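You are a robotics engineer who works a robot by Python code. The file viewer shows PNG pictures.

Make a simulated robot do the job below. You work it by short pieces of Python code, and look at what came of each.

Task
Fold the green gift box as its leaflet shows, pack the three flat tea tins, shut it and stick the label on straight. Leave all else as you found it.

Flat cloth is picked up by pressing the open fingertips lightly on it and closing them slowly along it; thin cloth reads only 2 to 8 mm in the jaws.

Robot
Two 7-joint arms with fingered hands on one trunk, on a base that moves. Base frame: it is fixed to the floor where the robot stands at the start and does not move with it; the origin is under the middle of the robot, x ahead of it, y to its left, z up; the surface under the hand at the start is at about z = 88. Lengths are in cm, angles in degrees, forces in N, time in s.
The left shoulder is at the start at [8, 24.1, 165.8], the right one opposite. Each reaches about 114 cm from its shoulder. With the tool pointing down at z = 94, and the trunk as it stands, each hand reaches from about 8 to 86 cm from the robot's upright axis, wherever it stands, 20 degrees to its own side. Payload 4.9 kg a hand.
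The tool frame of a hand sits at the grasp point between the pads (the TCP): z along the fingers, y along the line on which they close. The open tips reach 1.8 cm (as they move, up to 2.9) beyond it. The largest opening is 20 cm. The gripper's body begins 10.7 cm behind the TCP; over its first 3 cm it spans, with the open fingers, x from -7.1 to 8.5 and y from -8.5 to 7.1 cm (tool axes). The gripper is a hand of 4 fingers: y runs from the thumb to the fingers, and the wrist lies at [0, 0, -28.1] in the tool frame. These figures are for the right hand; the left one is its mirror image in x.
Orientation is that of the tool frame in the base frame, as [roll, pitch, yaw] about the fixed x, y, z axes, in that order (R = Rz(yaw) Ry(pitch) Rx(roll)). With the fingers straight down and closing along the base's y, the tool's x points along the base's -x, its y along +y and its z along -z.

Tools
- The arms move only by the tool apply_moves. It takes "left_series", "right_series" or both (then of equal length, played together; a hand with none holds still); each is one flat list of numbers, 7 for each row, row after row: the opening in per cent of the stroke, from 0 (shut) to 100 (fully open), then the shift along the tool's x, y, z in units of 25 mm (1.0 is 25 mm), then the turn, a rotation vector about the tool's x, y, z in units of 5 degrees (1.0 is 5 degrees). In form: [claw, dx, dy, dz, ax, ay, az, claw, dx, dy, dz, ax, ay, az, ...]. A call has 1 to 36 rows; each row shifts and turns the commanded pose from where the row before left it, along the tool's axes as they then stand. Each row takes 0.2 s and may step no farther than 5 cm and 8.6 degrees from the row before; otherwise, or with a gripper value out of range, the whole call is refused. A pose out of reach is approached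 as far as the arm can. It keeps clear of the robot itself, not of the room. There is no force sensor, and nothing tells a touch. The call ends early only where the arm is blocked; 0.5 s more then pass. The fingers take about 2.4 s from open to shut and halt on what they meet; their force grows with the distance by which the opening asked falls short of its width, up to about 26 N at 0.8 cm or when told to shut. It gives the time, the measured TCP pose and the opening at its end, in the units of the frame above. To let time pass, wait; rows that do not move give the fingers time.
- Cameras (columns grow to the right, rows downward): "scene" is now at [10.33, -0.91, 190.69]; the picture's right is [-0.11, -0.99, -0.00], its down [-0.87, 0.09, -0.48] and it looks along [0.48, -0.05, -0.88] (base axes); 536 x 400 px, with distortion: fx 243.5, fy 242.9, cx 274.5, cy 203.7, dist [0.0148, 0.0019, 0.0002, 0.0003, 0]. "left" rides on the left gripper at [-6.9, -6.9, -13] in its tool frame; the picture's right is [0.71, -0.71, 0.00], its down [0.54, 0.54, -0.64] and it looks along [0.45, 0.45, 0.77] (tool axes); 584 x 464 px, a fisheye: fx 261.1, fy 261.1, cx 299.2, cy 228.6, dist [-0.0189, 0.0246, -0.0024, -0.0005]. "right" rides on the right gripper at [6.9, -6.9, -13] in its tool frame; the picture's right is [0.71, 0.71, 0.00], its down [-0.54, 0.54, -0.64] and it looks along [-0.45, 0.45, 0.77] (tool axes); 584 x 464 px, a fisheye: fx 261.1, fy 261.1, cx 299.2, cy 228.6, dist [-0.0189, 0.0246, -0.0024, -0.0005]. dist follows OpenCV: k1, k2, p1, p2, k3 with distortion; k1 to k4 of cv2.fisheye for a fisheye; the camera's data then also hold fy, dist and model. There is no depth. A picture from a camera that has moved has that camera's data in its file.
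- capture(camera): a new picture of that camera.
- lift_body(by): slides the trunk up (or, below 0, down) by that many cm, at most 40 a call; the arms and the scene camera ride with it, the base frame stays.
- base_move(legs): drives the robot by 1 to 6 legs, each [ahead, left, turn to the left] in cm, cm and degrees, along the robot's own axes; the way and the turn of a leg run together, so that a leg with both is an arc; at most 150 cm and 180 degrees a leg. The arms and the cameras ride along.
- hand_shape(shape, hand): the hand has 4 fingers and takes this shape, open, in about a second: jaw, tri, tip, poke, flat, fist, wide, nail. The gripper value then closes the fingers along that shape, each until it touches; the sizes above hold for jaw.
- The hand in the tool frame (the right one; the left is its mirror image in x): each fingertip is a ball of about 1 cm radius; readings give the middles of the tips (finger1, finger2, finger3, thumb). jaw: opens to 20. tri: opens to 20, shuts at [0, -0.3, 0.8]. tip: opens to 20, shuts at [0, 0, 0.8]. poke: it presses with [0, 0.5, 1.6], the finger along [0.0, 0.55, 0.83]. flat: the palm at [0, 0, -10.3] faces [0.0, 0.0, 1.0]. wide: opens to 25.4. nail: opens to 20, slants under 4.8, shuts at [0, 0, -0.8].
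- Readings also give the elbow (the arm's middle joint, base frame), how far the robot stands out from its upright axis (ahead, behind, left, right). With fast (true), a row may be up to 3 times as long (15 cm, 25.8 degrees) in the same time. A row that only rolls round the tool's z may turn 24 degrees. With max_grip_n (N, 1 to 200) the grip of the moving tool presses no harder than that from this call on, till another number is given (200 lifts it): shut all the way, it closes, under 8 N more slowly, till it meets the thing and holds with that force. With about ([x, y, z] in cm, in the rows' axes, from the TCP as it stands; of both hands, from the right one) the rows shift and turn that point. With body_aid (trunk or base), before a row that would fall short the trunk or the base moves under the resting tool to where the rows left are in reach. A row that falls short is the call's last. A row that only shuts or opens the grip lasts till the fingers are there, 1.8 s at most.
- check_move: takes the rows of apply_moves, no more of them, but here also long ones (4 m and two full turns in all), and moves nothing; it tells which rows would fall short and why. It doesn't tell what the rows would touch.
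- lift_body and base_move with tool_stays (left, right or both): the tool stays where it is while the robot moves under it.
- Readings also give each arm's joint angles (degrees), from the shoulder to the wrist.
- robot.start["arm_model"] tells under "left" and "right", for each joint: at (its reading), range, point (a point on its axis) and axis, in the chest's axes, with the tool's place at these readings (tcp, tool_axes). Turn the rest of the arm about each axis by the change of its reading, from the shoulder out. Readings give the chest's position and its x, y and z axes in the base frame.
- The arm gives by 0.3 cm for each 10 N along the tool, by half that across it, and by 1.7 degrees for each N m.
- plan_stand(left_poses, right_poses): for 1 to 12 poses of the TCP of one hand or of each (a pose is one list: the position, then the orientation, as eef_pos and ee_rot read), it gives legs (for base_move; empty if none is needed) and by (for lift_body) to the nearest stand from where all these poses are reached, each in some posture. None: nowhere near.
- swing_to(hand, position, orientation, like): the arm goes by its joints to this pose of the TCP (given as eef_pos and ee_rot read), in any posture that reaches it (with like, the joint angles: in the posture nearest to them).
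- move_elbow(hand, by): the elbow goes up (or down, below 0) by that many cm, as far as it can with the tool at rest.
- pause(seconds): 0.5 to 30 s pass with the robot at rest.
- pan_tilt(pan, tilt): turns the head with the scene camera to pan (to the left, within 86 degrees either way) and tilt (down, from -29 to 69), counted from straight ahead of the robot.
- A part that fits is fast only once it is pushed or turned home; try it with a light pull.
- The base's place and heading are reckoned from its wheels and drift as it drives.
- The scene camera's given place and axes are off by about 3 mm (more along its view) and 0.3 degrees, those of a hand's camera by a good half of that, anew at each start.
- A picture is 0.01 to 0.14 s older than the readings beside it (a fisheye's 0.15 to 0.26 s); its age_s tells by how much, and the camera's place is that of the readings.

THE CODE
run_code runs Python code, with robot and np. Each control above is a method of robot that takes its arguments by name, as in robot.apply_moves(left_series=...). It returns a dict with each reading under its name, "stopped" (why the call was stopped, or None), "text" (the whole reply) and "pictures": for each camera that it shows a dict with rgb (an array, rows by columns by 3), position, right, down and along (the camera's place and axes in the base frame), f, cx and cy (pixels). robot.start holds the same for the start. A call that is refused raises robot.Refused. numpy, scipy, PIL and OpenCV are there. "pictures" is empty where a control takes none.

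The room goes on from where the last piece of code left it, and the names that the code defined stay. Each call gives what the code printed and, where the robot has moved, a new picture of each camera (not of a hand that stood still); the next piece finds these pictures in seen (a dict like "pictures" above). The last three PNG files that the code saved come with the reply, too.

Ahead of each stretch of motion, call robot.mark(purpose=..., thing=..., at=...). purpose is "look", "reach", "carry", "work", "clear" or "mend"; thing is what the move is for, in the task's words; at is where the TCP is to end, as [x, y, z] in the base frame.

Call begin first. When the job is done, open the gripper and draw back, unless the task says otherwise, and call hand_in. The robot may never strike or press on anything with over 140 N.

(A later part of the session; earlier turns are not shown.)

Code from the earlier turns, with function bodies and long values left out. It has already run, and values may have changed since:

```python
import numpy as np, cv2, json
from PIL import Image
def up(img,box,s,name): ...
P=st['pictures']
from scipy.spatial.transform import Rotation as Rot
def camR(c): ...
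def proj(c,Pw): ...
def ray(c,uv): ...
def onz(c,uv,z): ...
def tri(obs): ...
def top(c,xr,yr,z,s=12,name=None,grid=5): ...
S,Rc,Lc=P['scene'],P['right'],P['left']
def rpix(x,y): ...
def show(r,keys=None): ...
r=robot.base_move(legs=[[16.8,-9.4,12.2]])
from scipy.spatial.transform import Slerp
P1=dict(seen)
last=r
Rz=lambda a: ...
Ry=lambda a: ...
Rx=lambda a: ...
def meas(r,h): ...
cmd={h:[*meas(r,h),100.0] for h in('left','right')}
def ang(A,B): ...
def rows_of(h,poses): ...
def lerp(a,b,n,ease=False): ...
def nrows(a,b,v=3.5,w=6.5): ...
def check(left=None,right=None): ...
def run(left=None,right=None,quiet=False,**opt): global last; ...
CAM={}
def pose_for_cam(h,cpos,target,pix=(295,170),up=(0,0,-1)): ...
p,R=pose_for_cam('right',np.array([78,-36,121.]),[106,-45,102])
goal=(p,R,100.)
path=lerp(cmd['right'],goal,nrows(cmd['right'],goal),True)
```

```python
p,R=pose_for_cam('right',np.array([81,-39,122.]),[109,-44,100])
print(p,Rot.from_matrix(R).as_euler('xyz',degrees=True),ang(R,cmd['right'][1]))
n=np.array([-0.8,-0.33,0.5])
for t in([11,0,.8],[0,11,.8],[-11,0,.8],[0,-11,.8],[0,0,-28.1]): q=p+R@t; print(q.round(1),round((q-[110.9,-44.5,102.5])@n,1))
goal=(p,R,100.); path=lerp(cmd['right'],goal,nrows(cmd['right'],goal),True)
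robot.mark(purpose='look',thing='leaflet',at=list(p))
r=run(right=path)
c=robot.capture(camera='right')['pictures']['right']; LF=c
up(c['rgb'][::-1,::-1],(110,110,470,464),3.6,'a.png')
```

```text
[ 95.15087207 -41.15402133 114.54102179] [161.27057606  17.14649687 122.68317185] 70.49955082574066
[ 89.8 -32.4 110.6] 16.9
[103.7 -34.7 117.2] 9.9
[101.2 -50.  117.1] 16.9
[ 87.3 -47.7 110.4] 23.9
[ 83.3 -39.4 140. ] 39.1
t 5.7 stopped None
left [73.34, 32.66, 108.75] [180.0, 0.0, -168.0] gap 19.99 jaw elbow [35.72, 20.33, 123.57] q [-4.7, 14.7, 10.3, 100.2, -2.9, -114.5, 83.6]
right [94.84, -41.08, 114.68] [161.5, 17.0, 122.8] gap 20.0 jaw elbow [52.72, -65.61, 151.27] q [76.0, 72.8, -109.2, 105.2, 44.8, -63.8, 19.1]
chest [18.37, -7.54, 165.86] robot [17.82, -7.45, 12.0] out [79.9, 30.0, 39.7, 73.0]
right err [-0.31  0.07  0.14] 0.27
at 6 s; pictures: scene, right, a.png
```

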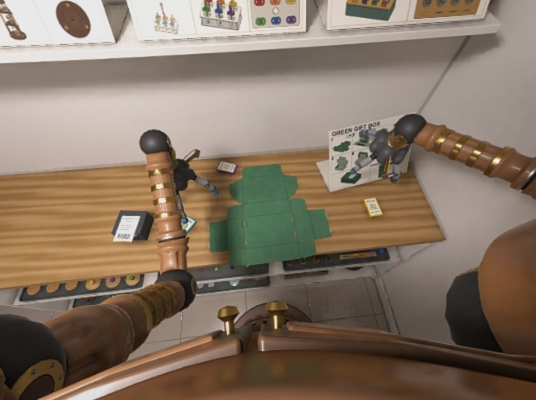

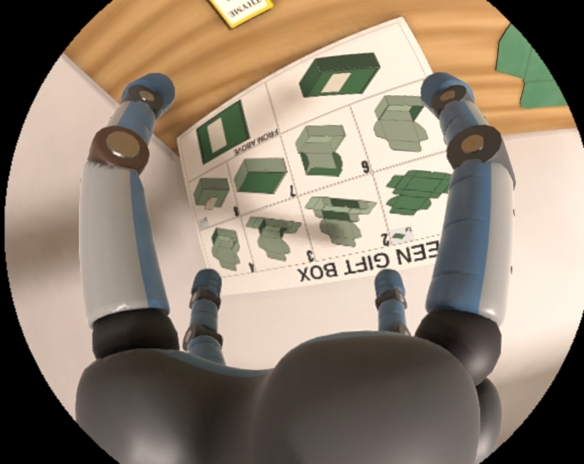

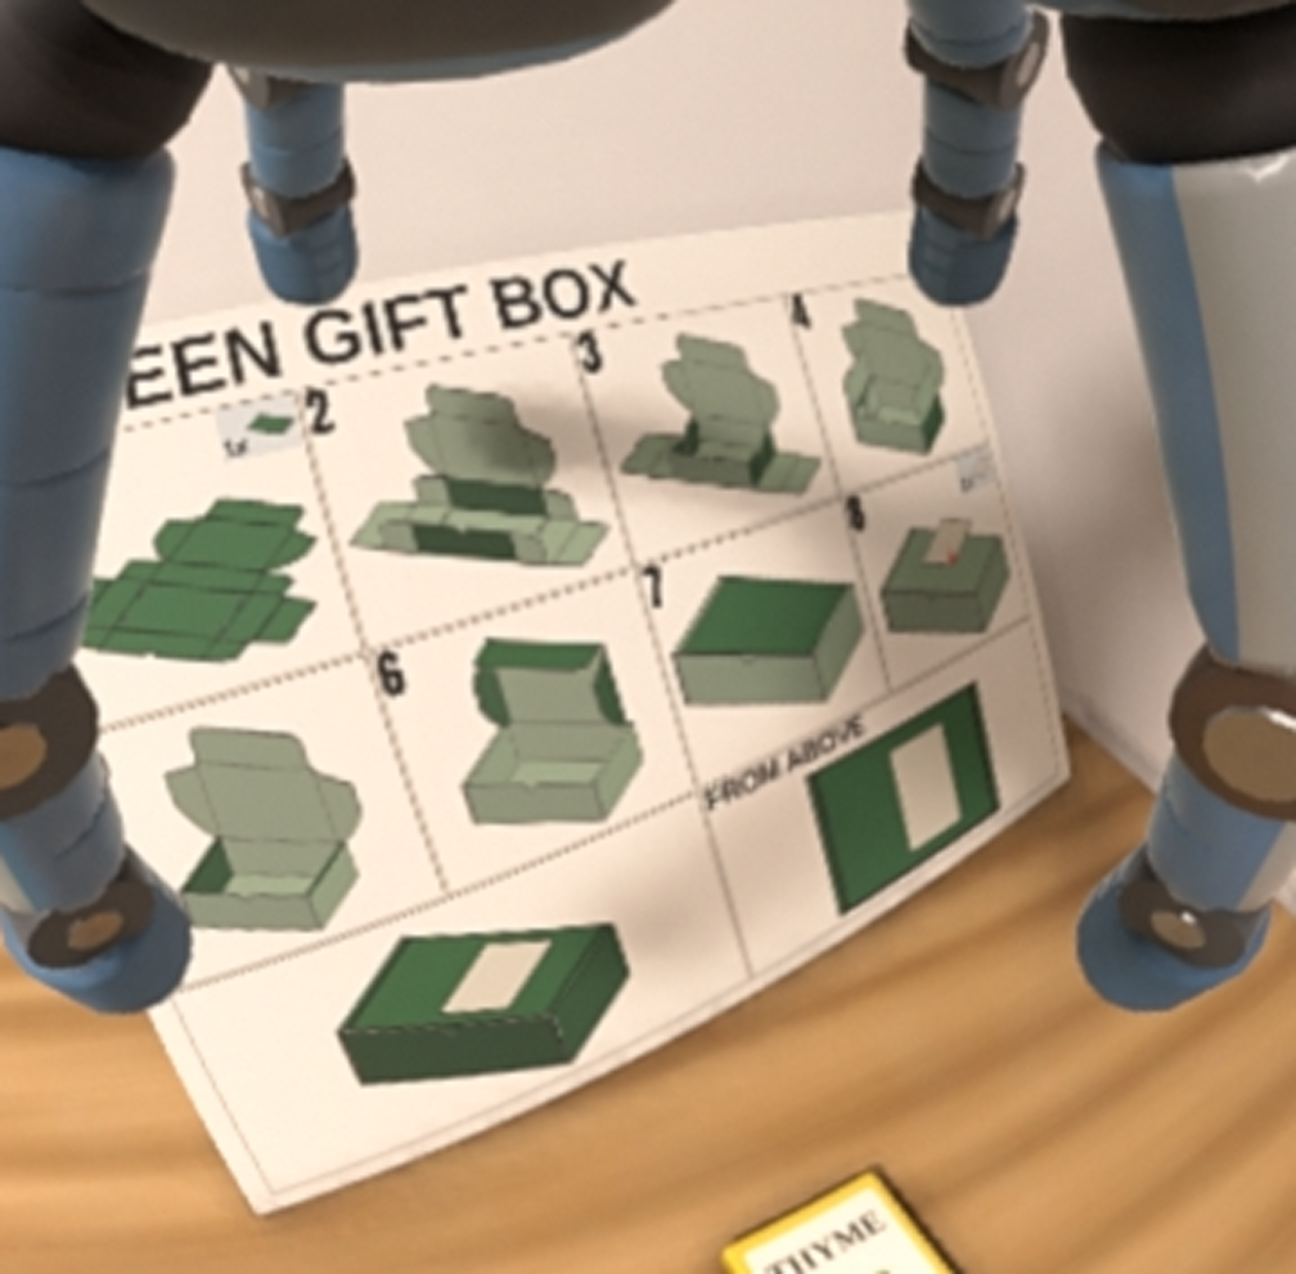

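```python
def lp(x,y): return (583-(110+(x+0.5)/3.6-0.5),463-(110+(y+0.5)/3.6-0.5))
print('7',tri([(LF,lp(655,587)),(Rc,rpix(662,542))]))
print('3',tri([(LF,lp(590,352)),(Rc,rpix(708,332))]))
print('4',tri([(LF,lp(801,312)),(Rc,rpix(887,430))]))
print('8',tri([(LF,lp(856,514)),(Rc,rpix(838,630))]))
BRp=tri([(LF,lp(1069,776)),(Rc,rpix(845,1068))]); BLp=tri([(LF,lp(262,1216)),(Rc,rpix(65,783))]); print(BRp,BLp)
p3=tri([(LF,lp(590,352)),(Rc,rpix(708,332))])[0]
e1=BRp[0]-BLp[0]; Wd=np.linalg.norm(e1); e1/=Wd; e2=p3-BLp[0]; e2-=e1*(e2@e1); e2/=np.linalg.norm(e2); print(Wd,e1,e2)
s=32
A,B=np.meshgrid(np.arange(-1,45,1/s),np.arange(33,-1,-1/s))
pts=BLp[0]+A[...,None]*e1+B[...,None]*e2
uv=proj(LF,pts).astype(np.float32)
im=cv2.remap(LF['rgb'],uv[...,0],uv[...,1],cv2.INTER_CUBIC); Image.fromarray(im).save('a.png')
uv=proj(Rc,pts).astype(np.float32)
im=cv2.remap(Rc['rgb'],uv[...,0],uv[...,1],cv2.INTER_CUBIC); Image.fromarray(im).save('b.png')
```

```text
7 (array([109.17573599, -44.45082066, 103.29202176]), [0.05, 0.05])
3 (array([113.74308569, -42.76409079, 110.8828642 ]), [0.01, 0.01])
4 (array([117.16398113, -52.18400623, 110.96965593]), [0.03, 0.03])
8 (array([113.05142209, -53.86845294, 103.29093296]), [0.04, 0.04])
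(array([108.64671133, -66.59362536,  88.52140269]), [0.08, 0.08]) (array([ 92.59442949, -27.79231589,  88.551019  ]), [0.05, 0.05])
41.990692373617904 [ 3.82281904e-01 -9.24045480e-01 -7.05306655e-04] [0.4862196  0.20050212 0.85052301]
at 6 s; pictures: a.png, b.png
```

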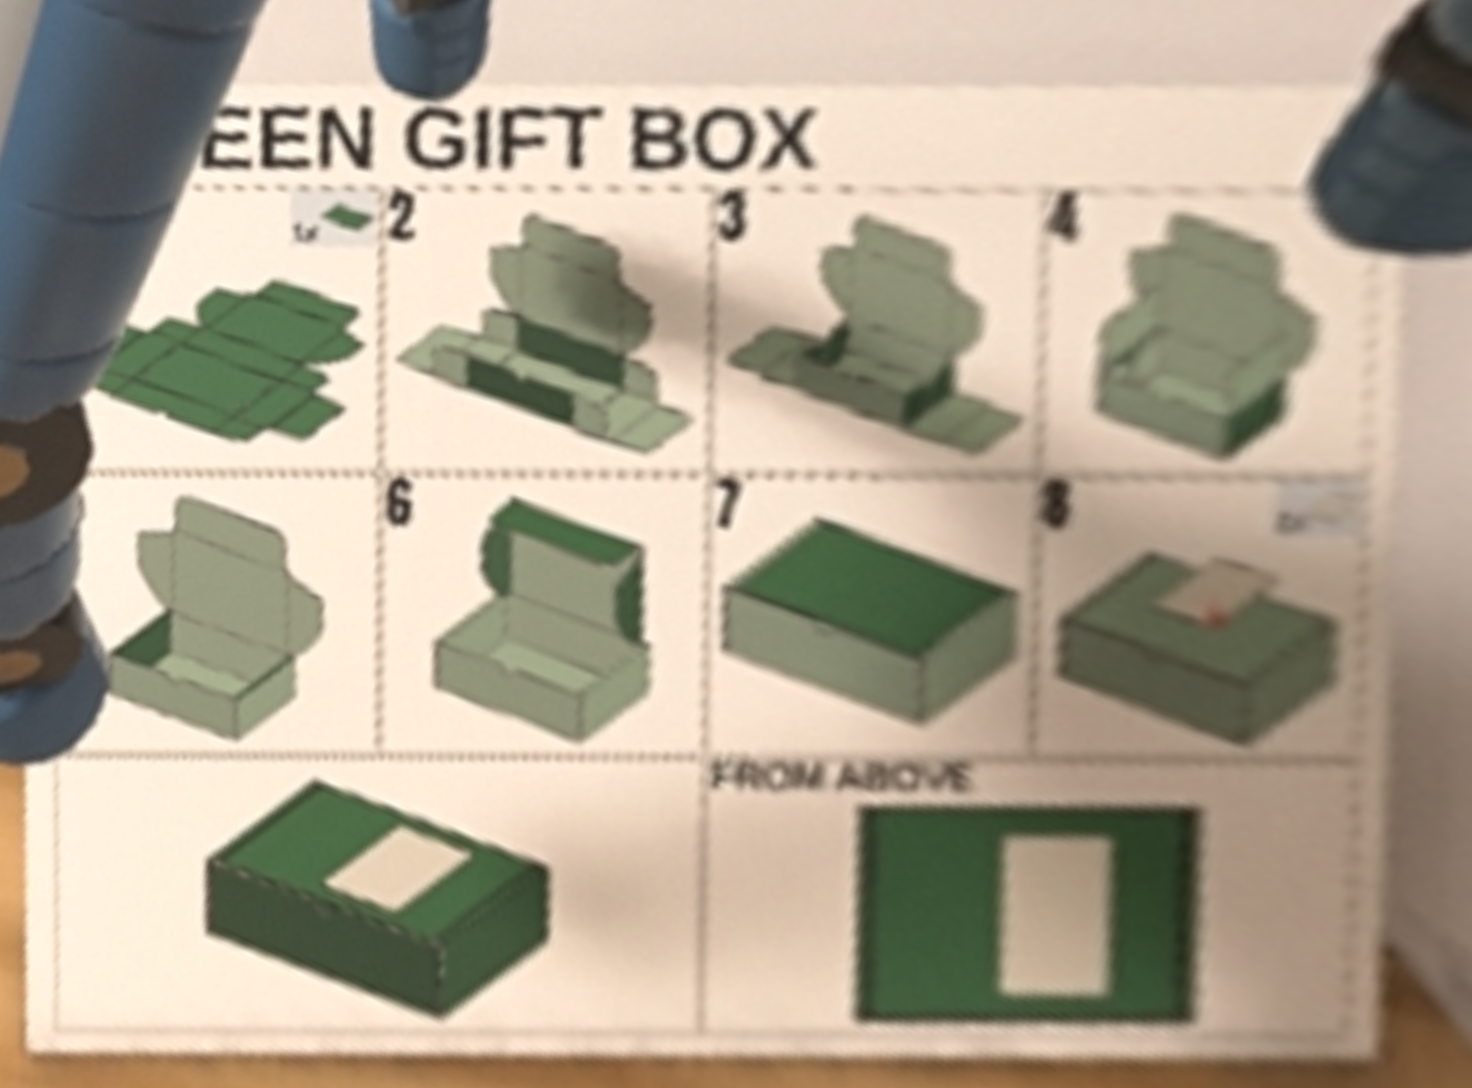

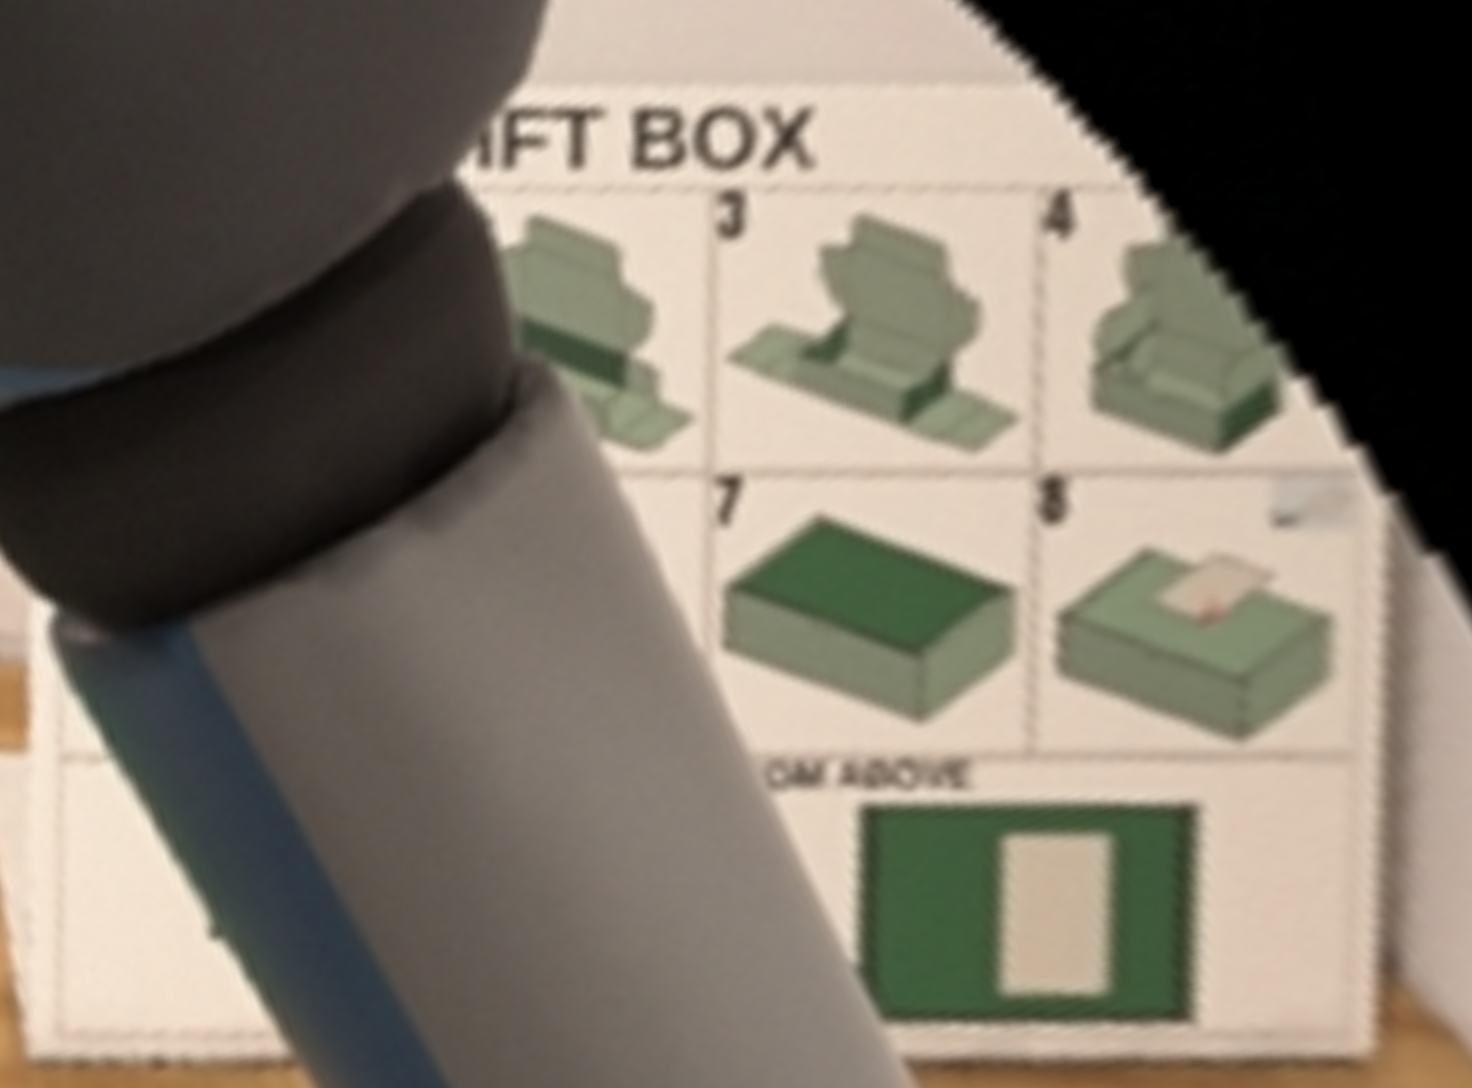

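```python
P2=dict(seen)
up(P1['right']['rgb'],(245,25,465,325),4.5,'a.png')
up(P1['left']['rgb'],(330,0,575,200),5,'b.png')
up(P2['scene']['rgb'],(200,155,340,275),9,'c.png')
```

```text
at 6 s; pictures: a.png, b.png, c.png
```

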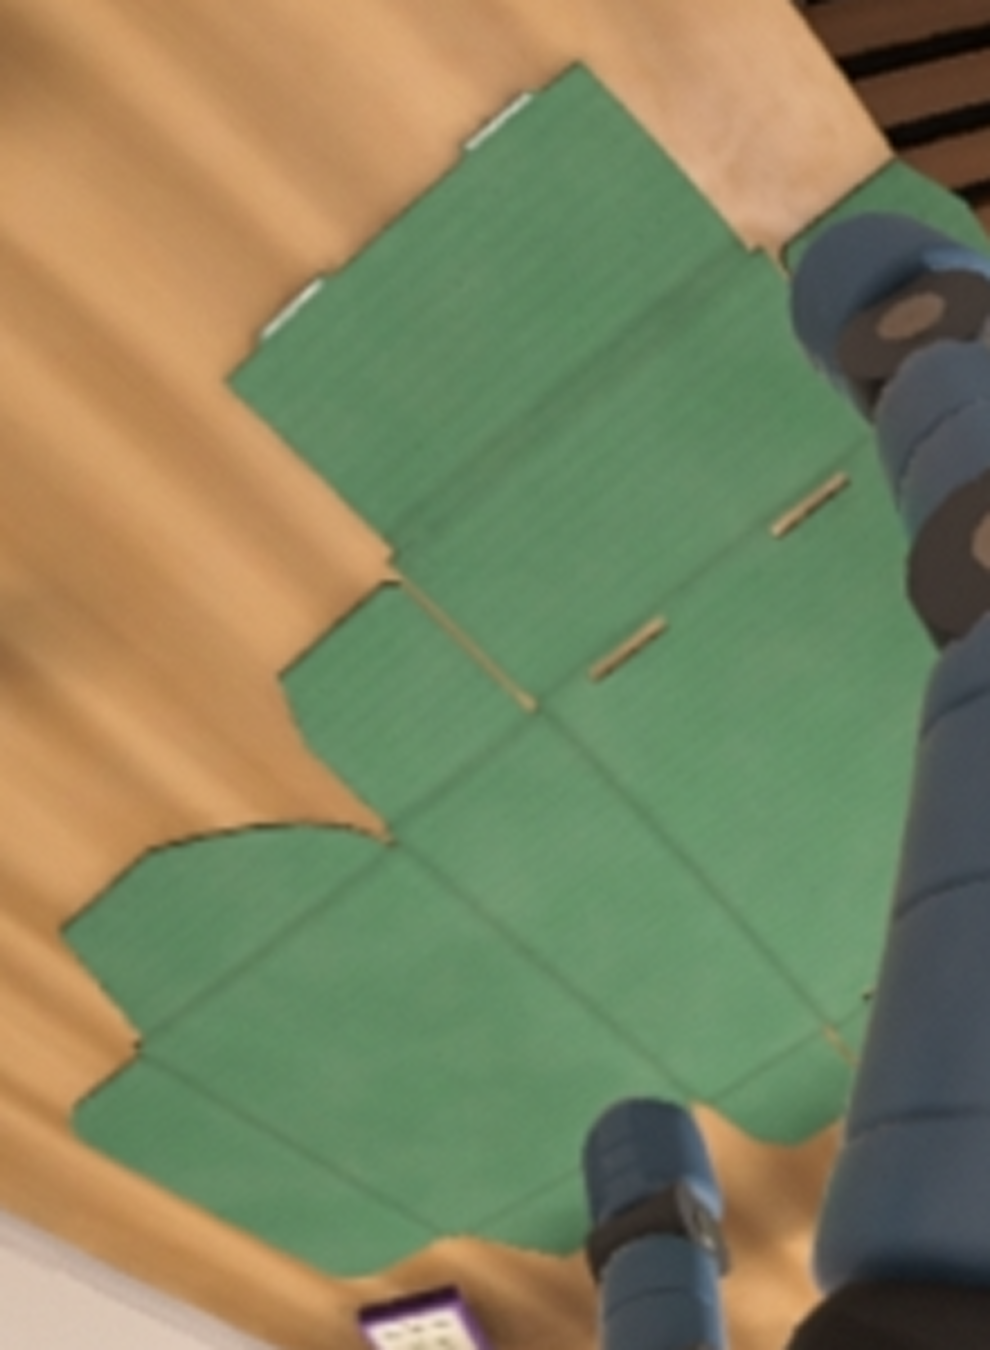

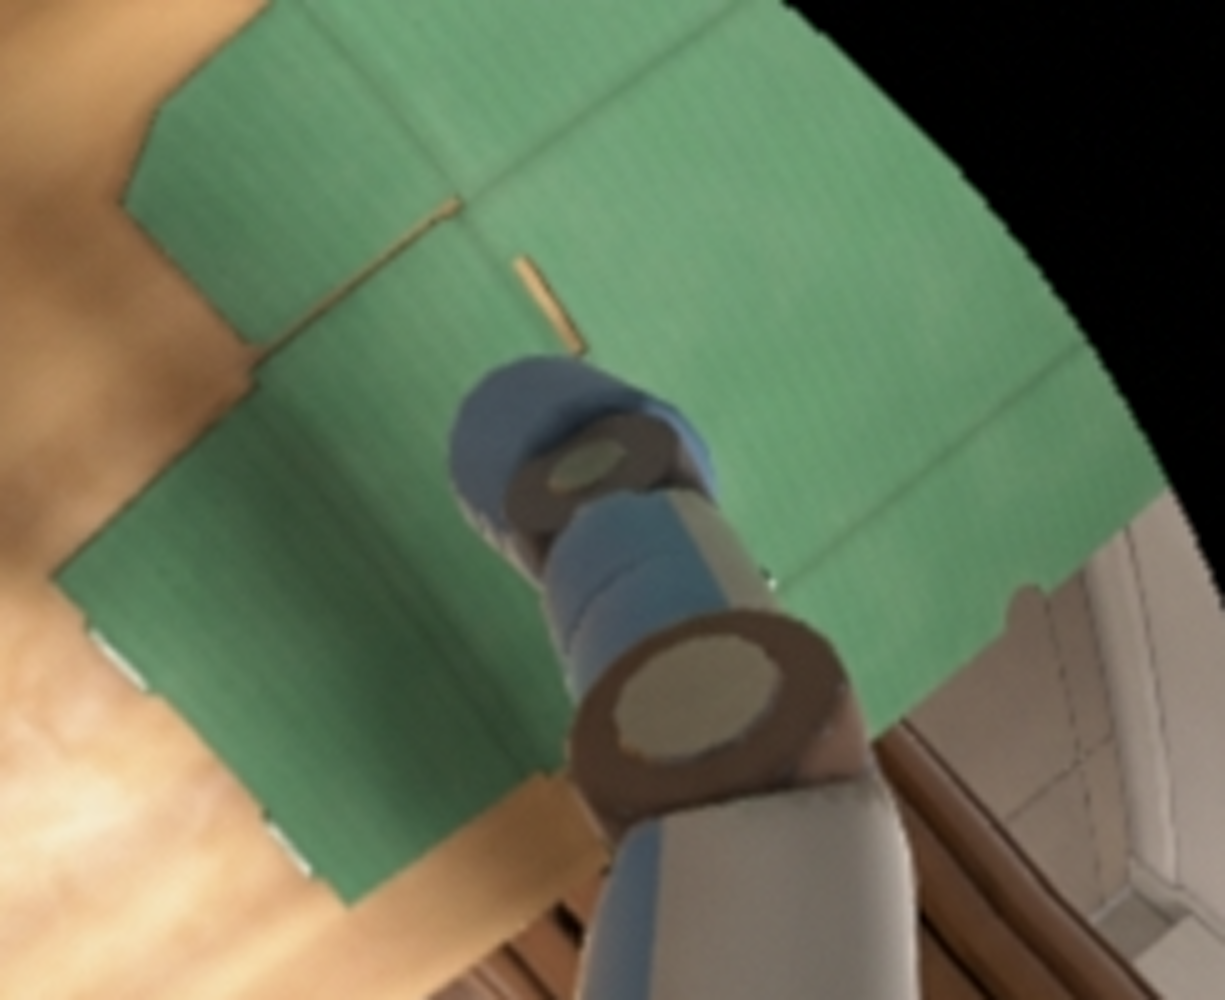

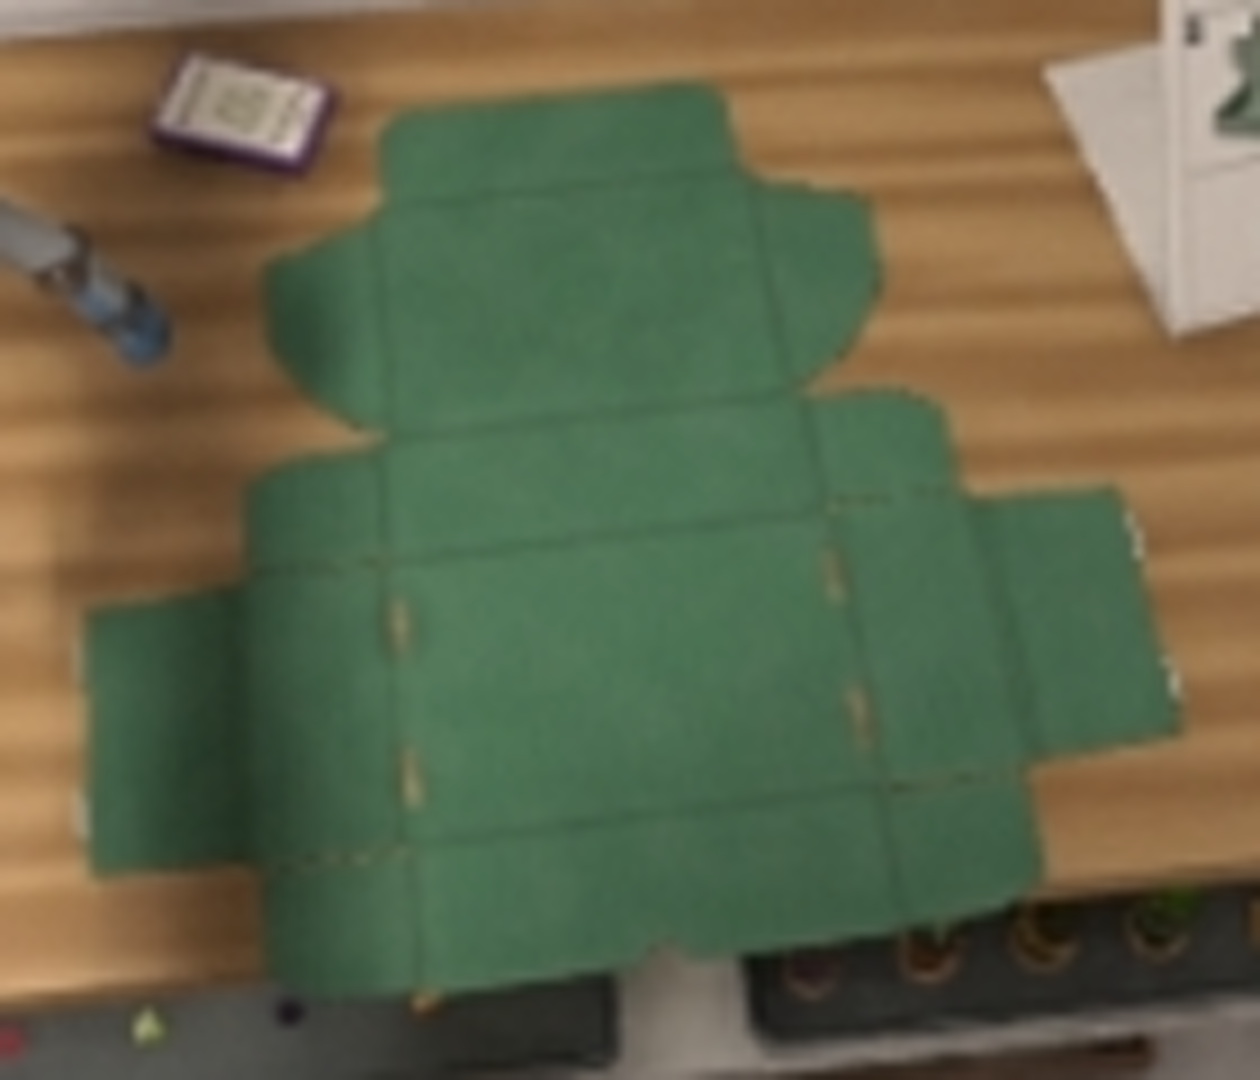

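```python
def zp(box,s): return lambda x,y:(box[0]+(x+.5)/s-.5,box[1]+(y+.5)/s-.5)
r0=zp((215,140),5); r1=zp((245,25),4.5); l0=zp((170,0),4); l1=zp((330,0),5); s2=zp((200,155),9); s0=zp((190,130),9)
R0,R1,L0,L1,S0,S2=P['right'],P1['right'],P['left'],P1['left'],P['scene'],P2['scene']
pts={
'Rflap front':[(R0,r0(256,120)),(R1,r1(579,62))],
'Rflap back':[(R0,r0(77,436)),(R1,r1(226,380))],
'Rslot f1':[(R0,r0(657,375)),(R1,r1(846,477))],
'Rslot f2':[(R0,r0(600,438)),(R1,r1(774,534))],
'Rslot b1':[(R0,r0(519,527)),(R1,r1(664,621))],
'Rslot b2':[(R0,r0(472,578)),(R1,r1(592,679))],
'base BR':[(R0,r0(432,605)),(R1,r1(537,707))],
'ear BR':[(R0,r0(208,620)),(R1,r1(278,678))],
'lid hinge R':[(R0,r0(355,711)),(R1,r1(393,842))],
'lidflap R':[(R0,r0(121,796)),(R1,r1(61,932))],
'lid front R':[(R0,r0(218,863)),(R1,r1(139,1048))],
'ear FR':[(R0,r0(606,94)),(R1,r1(893,157))],
'Rstep':[(R0,r0(483,222)),(R1,r1(751,248))],
'Lflap back':[(L0,l0(334,323)),(L1,l1(52,577))],
'Lflap front':[(L0,l0(706,536)),(L1,l1(350,906))],
'Lstep':[(L0,l0(845,372)),(L1,l1(541,773))],
'notch':[(L0,l0(1305,97)),(L1,l1(1025,586))],
'base BL':[(R1,r1(826,1027)),(L1,l1(461,206))],
}
for k,o in pts.items():
    p,e=tri(o); print(k,p.round(2),e,'| on 88.6:',[onz(c,uv,88.6).round(2)[:2] for c,uv in o])
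```

```text
Rflap front [ 69.65 -27.98  87.52] [0.09, 0.09] | on 88.6: [array([ 69.17, -28.14]), array([ 69.95, -28.18])]
Rflap back [ 83.5  -24.67  87.54] [0.15, 0.15] | on 88.6: [array([ 82.59, -24.88]), array([ 83.38, -25.02])]
Rslot f1 [ 67.27 -12.05  87.39] [0.07, 0.07] | on 88.6: [array([ 66.83, -12.8 ]), array([ 67.68, -12.8 ])]
Rslot f2 [ 70.47 -11.3   87.39] [0.07, 0.07] | on 88.6: [array([ 69.92, -12.08]), array([ 70.77, -12.09])]
Rslot b1 [ 75.31 -10.26  87.55] [0.08, 0.08] | on 88.6: [array([ 74.68, -10.95]), array([ 75.42, -11.  ])]
Rslot b2 [78.49 -9.43 87.44] [0.07, 0.07] | on 88.6: [array([ 77.69, -10.24]), array([ 78.5 , -10.25])]
base BR [80.68 -9.41 87.41] [0.07, 0.07] | on 88.6: [array([ 79.79, -10.24]), array([ 80.61, -10.24])]
ear BR [ 87.74 -15.14  87.44] [0.09, 0.1] | on 88.6: [array([ 86.64, -15.74]), array([ 87.45, -15.78])]
lid hinge R [87.81 -6.96 87.39] [0.09, 0.09] | on 88.6: [array([86.68, -7.85]), array([87.5 , -7.92])]
lidflap R [100.84 -10.31  87.55] [0.13, 0.13] | on 88.6: [array([ 99.46, -10.95]), array([100.18, -11.09])]
lid front R [102.23  -3.24  87.47] [0.12, 0.12] | on 88.6: [array([100.72,  -4.16]), array([101.46,  -4.3 ])]
ear FR [ 61.71 -21.41  87.64] [0.15, 0.15] | on 88.6: [array([ 61.49, -21.67]), array([ 62.23, -21.84])]
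Rstep [ 67.4  -20.61  87.41] [0.11, 0.11] | on 88.6: [array([ 66.95, -21.03]), array([ 67.81, -21.09])]
Lflap back [70.95 27.83 87.33] [0.16, 0.16] | on 88.6: [array([70.84, 27.7 ]), array([71.42, 27.67])]
Lflap front [56.69 24.46 87.04] [0.12, 0.12] | on 88.6: [array([57.22, 24.4 ]), array([57.87, 24.48])]
Lstep [58.21 16.92 87.32] [0.12, 0.12] | on 88.6: [array([58.59, 17.16]), array([59.13, 17.19])]
notch [55.93 -4.93 86.74] [0.03, 0.03] | on 88.6: [array([56.69, -3.59]), array([57.27, -3.21])]
base BL [75.31 12.9  87.8 ] [0.02, 0.02] | on 88.6: [array([75.4 , 11.88]), array([75.43, 13.23])]
at 6 s; pictures: none, as the robot has not moved
```

```python
from scipy.optimize import least_squares
# blank frame: X forward, Y left, origin base centre
names=['a','b','fx','fy','sy','s1','s2','h','lx','ly']
def model(m):
    a,b,fx,fy,sy,s1,s2,h,lx,ly=m
    return {'Rflap front':(-fx,-fy),'Rflap back':(fx,-fy),'Lflap front':(-fx,fy),'Lflap back':(fx,fy),
     'Rslot f1':(-s1,-sy),'Rslot f2':(-s2,-sy),'Rslot b1':(s2,-sy),'Rslot b2':(s1,-sy),
     'Lslot f1':(-s1,sy),'Lslot f2':(-s2,sy),'Lslot b1':(s2,sy),'Lslot b2':(s1,sy),
     'base BR':(a,-b),'base BL':(a,b),'base FR':(-a,-b),'base FL':(-a,b),'lidflap R':(lx,-ly),'lidflap L':(lx,ly),'notch':(-a-h,0)}
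obs1=[(R1,r1(579,62),'Rflap front'),(R1,r1(226,380),'Rflap back'),(R1,r1(846,477),'Rslot f1'),(R1,r1(774,534),'Rslot f2'),(R1,r1(664,621),'Rslot b1'),(R1,r1(592,679),'Rslot b2'),(R1,r1(537,707),'base BR'),(R1,r1(826,1027),'base BL'),(R1,r1(61,932),'lidflap R'),
(L1,l1(52,577),'Lflap back'),(L1,l1(350,906),'Lflap front'),(L1,l1(461,206),'base BL'),(L1,l1(518,257),'Lslot b2'),(L1,l1(580,351),'Lslot b1'),(L1,l1(775,588),'base FL'),(L1,l1(1025,586),'notch'),
(S2,s2(1184,736),'Rflap front'),(S2,s2(1118,487),'Rflap back'),(S2,s2(94,878),'Lflap front'),(S2,s2(83,607),'Lflap back'),(S2,s2(828,510),'base BR'),(S2,s2(388,565),'base BL'),(S2,s2(883,786),'base FR'),(S2,s2(412,848),'base FL'),(S2,s2(872,200),'lidflap R'),(S2,s2(263,266),'lidflap L'),(S2,s2(664,940),'notch')]
obs0=[(R0,r0(256,120),'Rflap front'),(R0,r0(77,436),'Rflap back'),(R0,r0(657,375),'Rslot f1'),(R0,r0(600,438),'Rslot f2'),(R0,r0(519,527),'Rslot b1'),(R0,r0(472,578),'Rslot b2'),(R0,r0(432,605),'base BR'),(R0,r0(685,323),'base FR'),(R0,r0(1098,575),'base FL'),(R0,r0(1055,603),'Lslot f1'),(R0,r0(1005,643),'Lslot f2'),(R0,r0(121,796),'lidflap R'),(R0,r0(1045,357),'notch'),
(L0,l0(334,323),'Lflap back'),(L0,l0(706,536),'Lflap front'),(L0,l0(1305,97),'notch'),(L0,l0(992,203),'base FL'),(L0,l0(873,88),'Lslot f2'),(L0,l0(948,151),'Lslot f1'),
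(S0,s0(1125,573),'Rflap front'),(S0,s0(1025,378),'Rflap back'),(S0,s0(157,880),'Lflap front'),(S0,s0(100,655),'Lflap back'),(S0,s0(775,442),'base BR'),(S0,s0(873,668),'base FR'),(S0,s0(452,803),'base FL'),(S0,s0(752,172),'lidflap R'),(S0,s0(198,322),'lidflap L')]
for obs in(obs0,obs1):
    def res(x):
        M=model(x[4:]); o=[]
        for c,uv,k in obs:
            p=np.array([x[0],x[1],x[2]])+Rz(x[3])@np.array([*M[k],0]); o+=list(proj(c,p)-uv)
        return np.array(o)
    f=least_squares(res,[70,0,88,13,7.3,11.5,7,26.5,11,5.7,2.4,6,28,17])
    print(f.x[:4].round(2),dict(zip(names,f.x[4:].round(2))),np.sqrt(np.mean(f.fun**2)))
    for cam in set(id(o[0]) for o in obs):
        idx=[i for i,o in enumerate(obs) if id(o[0])==cam]; print('  ',obs[idx[0]][0]['position'],f.fun.reshape(-1,2)[idx].mean(0).round(2))
```

```text
[70.13 -0.1  88.02 13.36] {'a': np.float64(7.83), 'b': np.float64(11.64), 'fx': np.float64(7.1), 'fy': np.float64(26.95), 'sy': np.float64(11.22), 's1': np.float64(5.66), 's2': np.float64(2.53), 'h': np.float64(6.3), 'lx': np.float64(27.4), 'ly': np.float64(17.06)} 0.9879938171986326
   [ 54.21 -36.29 122.55] [-0.42  0.56]
   [ 10.33  -0.91 190.69] [1.41 1.11]
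   [ 69.77  20.71 121.96] [-0.26  0.65]
[70.59 -0.23 88.16 13.19] {'a': np.float64(7.53), 'b': np.float64(11.18), 'fx': np.float64(7.02), 'fy': np.float64(27.0), 'sy': np.float64(11.33), 's1': np.float64(5.63), 's2': np.float64(2.45), 'h': np.float64(6.35), 'lx': np.float64(26.84), 'ly': np.float64(17.13)} 1.8219220688979045
   [ 78.47 -31.66 122.43] [-0.32  0.65]
   [ 27.89  -6.26 190.78] [1.75 0.72]
   [ 81.7   27.23 121.86] [-0.56  0.56]
at 6 s; pictures: none, as the robot has not moved
```

```python
O=np.array([70.55,-0.25,88.0]); YAW=13.2; RW=Rz(YAW)
def W(p): return O+np.asarray(p,float)@RW.T
def B(p): return (np.asarray(p,float)-O)@RW
def topB(c,xr,yr,z,s=20,name=None,grid=5,off=(0,0)):
    xs=np.arange(xr[1],xr[0],-1/s); ys=np.arange(yr[1],yr[0],-1/s)
    X,Y=np.meshgrid(xs,ys,indexing='ij')
    uv=proj(c,W(np.stack([X+off[0],Y+off[1],np.full_like(X,z)],-1))).astype(np.float32)
    im=cv2.remap(c['rgb'],uv[...,0],uv[...,1],cv2.INTER_CUBIC)
    if grid:
        for x in range(int(np.ceil(xr[0]/grid))*grid,int(xr[1])+1,grid):
            r_=int(round((xr[1]-x)*s)); cv2.putText(im,str(x),(2,r_+4),0,0.45,(255,0,0),1)
            for y in range(int(np.ceil(yr[0]/grid))*grid,int(yr[1])+1,grid):
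                cv2.drawMarker(im,(int(round((yr[1]-y)*s)),r_),(255,0,0),0,5,1)
        for y in range(int(np.ceil(yr[0]/grid))*grid,int(yr[1])+1,grid):
            cv2.putText(im,str(y),(int((yr[1]-y)*s)-8,12),0,0.45,(255,0,0),1)
    if name: Image.fromarray(im).save(name)
    return im
topB(R1,(-18,42),(-32,28),0.15,20,'a.png')
topB(L1,(-18,22),(-10,32),0.15,28,'b.png')
topB(S2,(-25,50),(-75,75),0.15,10,'c.png')
```

```text
at 6 s; pictures: a.png, b.png, c.png
```

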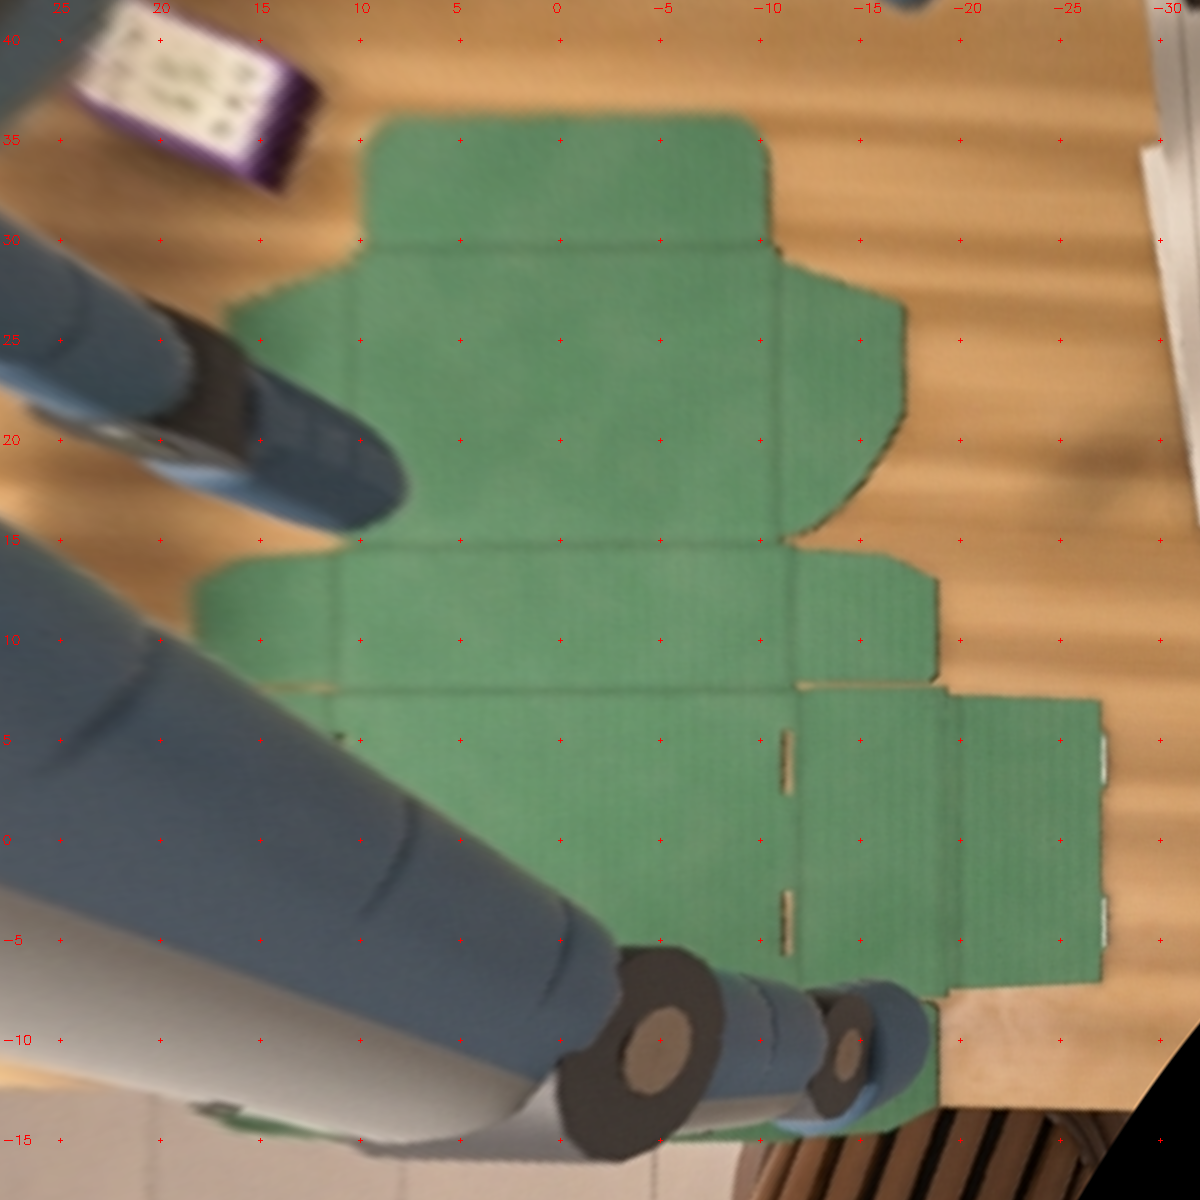

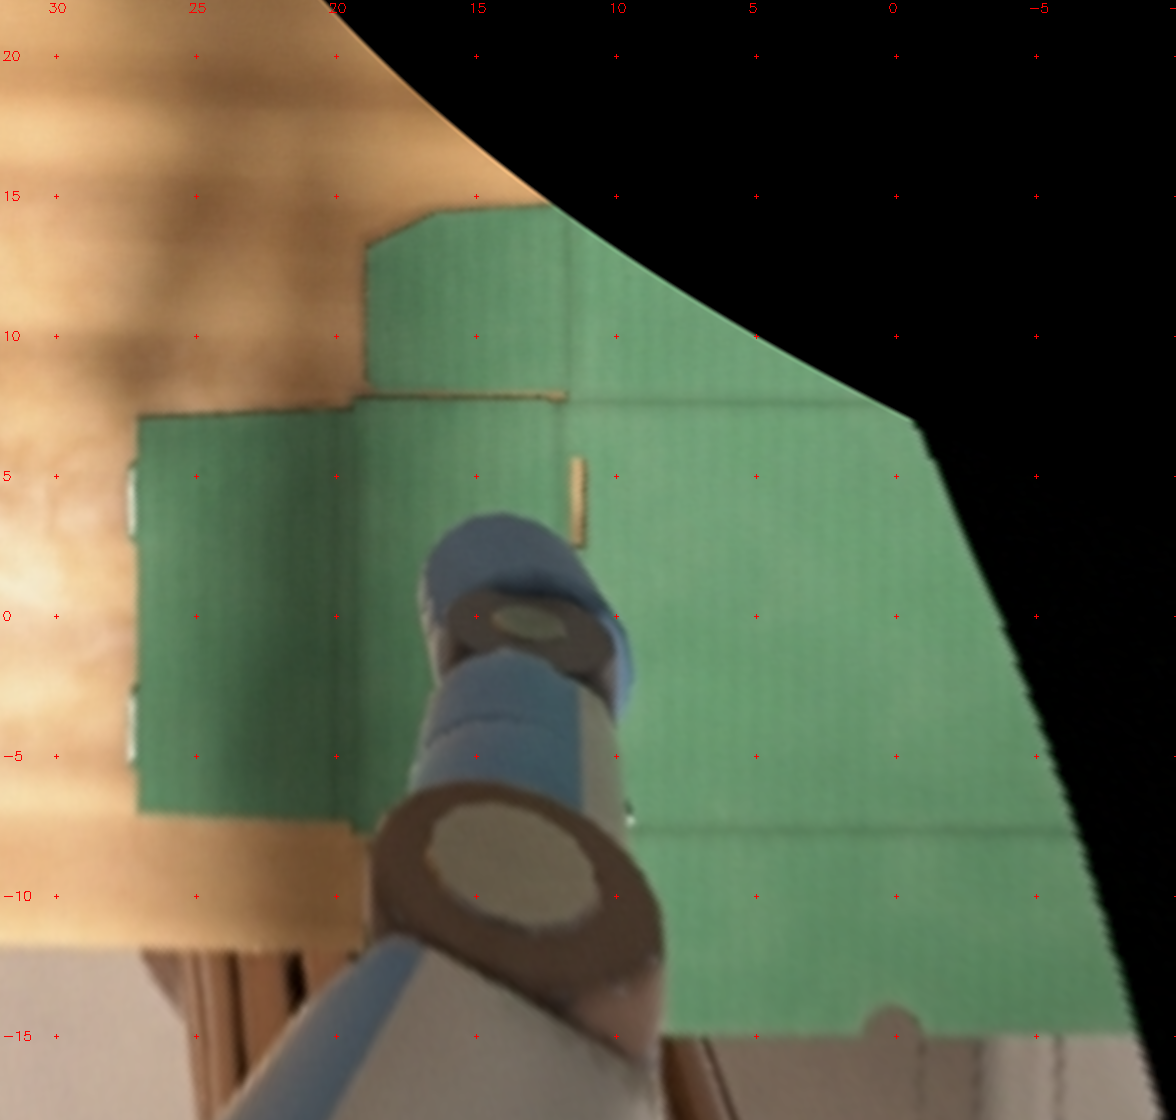

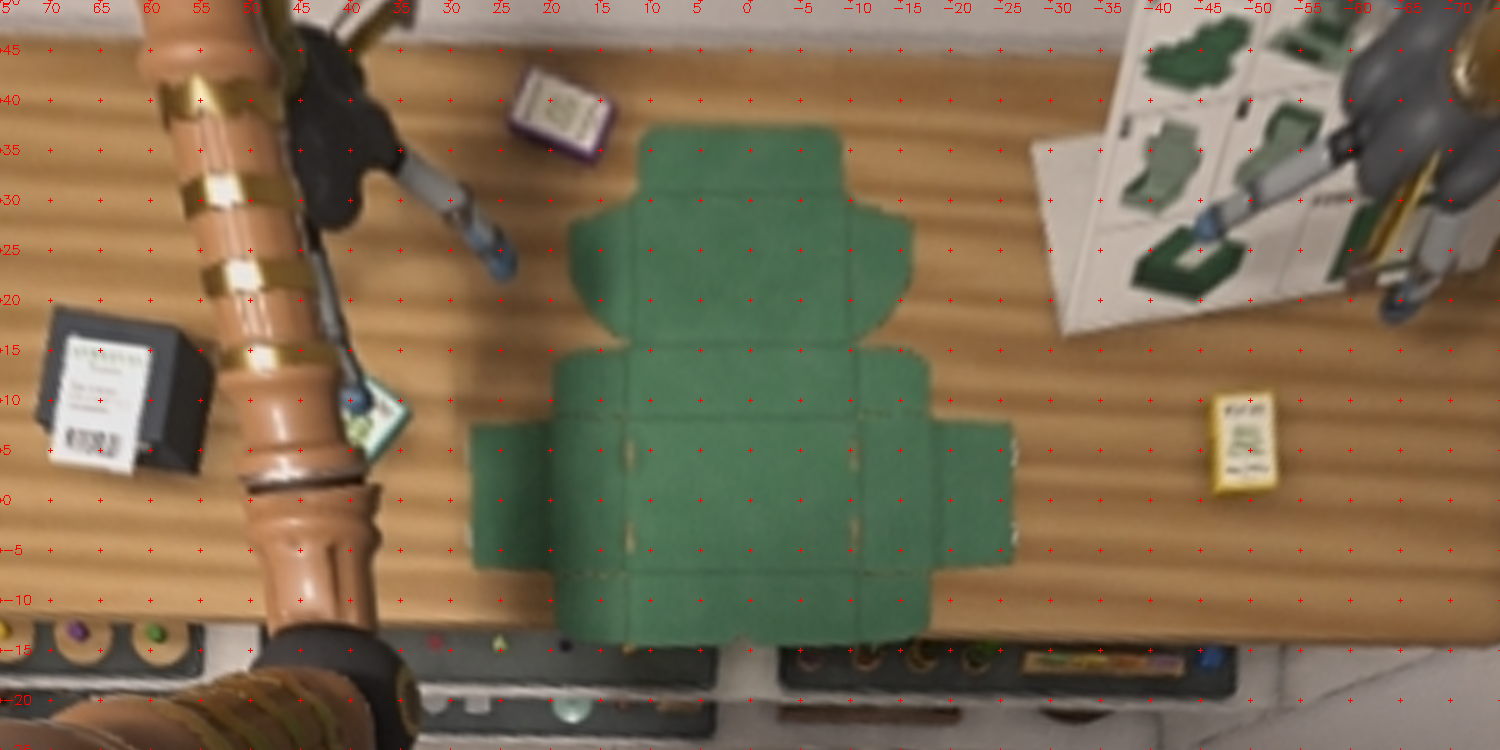

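```python
def toolcam(h,c):
    d=dict(c); d['position']=CAM[h][0]; d['right'],d['down'],d['along']=CAM[h][1]; return d
ct=toolcam('right',LF)
def onplane(c,uv,n,d):
    D=ray(c,uv)[0]; n=np.array(n,float); return c['position']+D*(d-c['position']@n)/(D@n)
for nm,uv,off in[('tip',(152,92),0),('dip',(144,97),1.0),('pip',(119,145),1.2),('base',(135,345),1.3),('pin',(148,170),0),('pout',(84,170),0),('bin',(170,312),0),('bout',(88,312),0)]:
    print(nm,onplane(ct,uv,[1,0,0],off).round(2))
print(proj(ct,[[0,-11,.8],[11,0,.8],[0,11,.8],[-11,0,.8],[0,0,0],[0,0,-10.3]]))
up(LF['rgb'],(60,55,260,400),3.5,'a.png')
up(P['scene']['rgb'],(290,110,385,220),11,'b.png')
up(P2['scene']['rgb'],(335,105,435,195),11,'c.png')
```

```text
tip [  0.   -11.62   0.69]
dip [  1.   -10.87  -2.16]
pip [ 1.2  -9.48 -6.06]
base [  1.3   -6.16 -11.16]
pin [ 0.   -8.37 -4.76]
pout [  0.   -10.12  -6.75]
bin [ 0.   -5.33 -9.38]
bout [  0.    -7.4  -10.59]
[[160.83050062  97.60517313]
 [441.13641984  98.88249697]
 [388.39187999 281.88118193]
 [211.79555517 281.63816879]
 [300.86848208 216.27765433]
 [301.78600704 389.48252796]]
at 6 s; pictures: a.png, b.png, c.png
```

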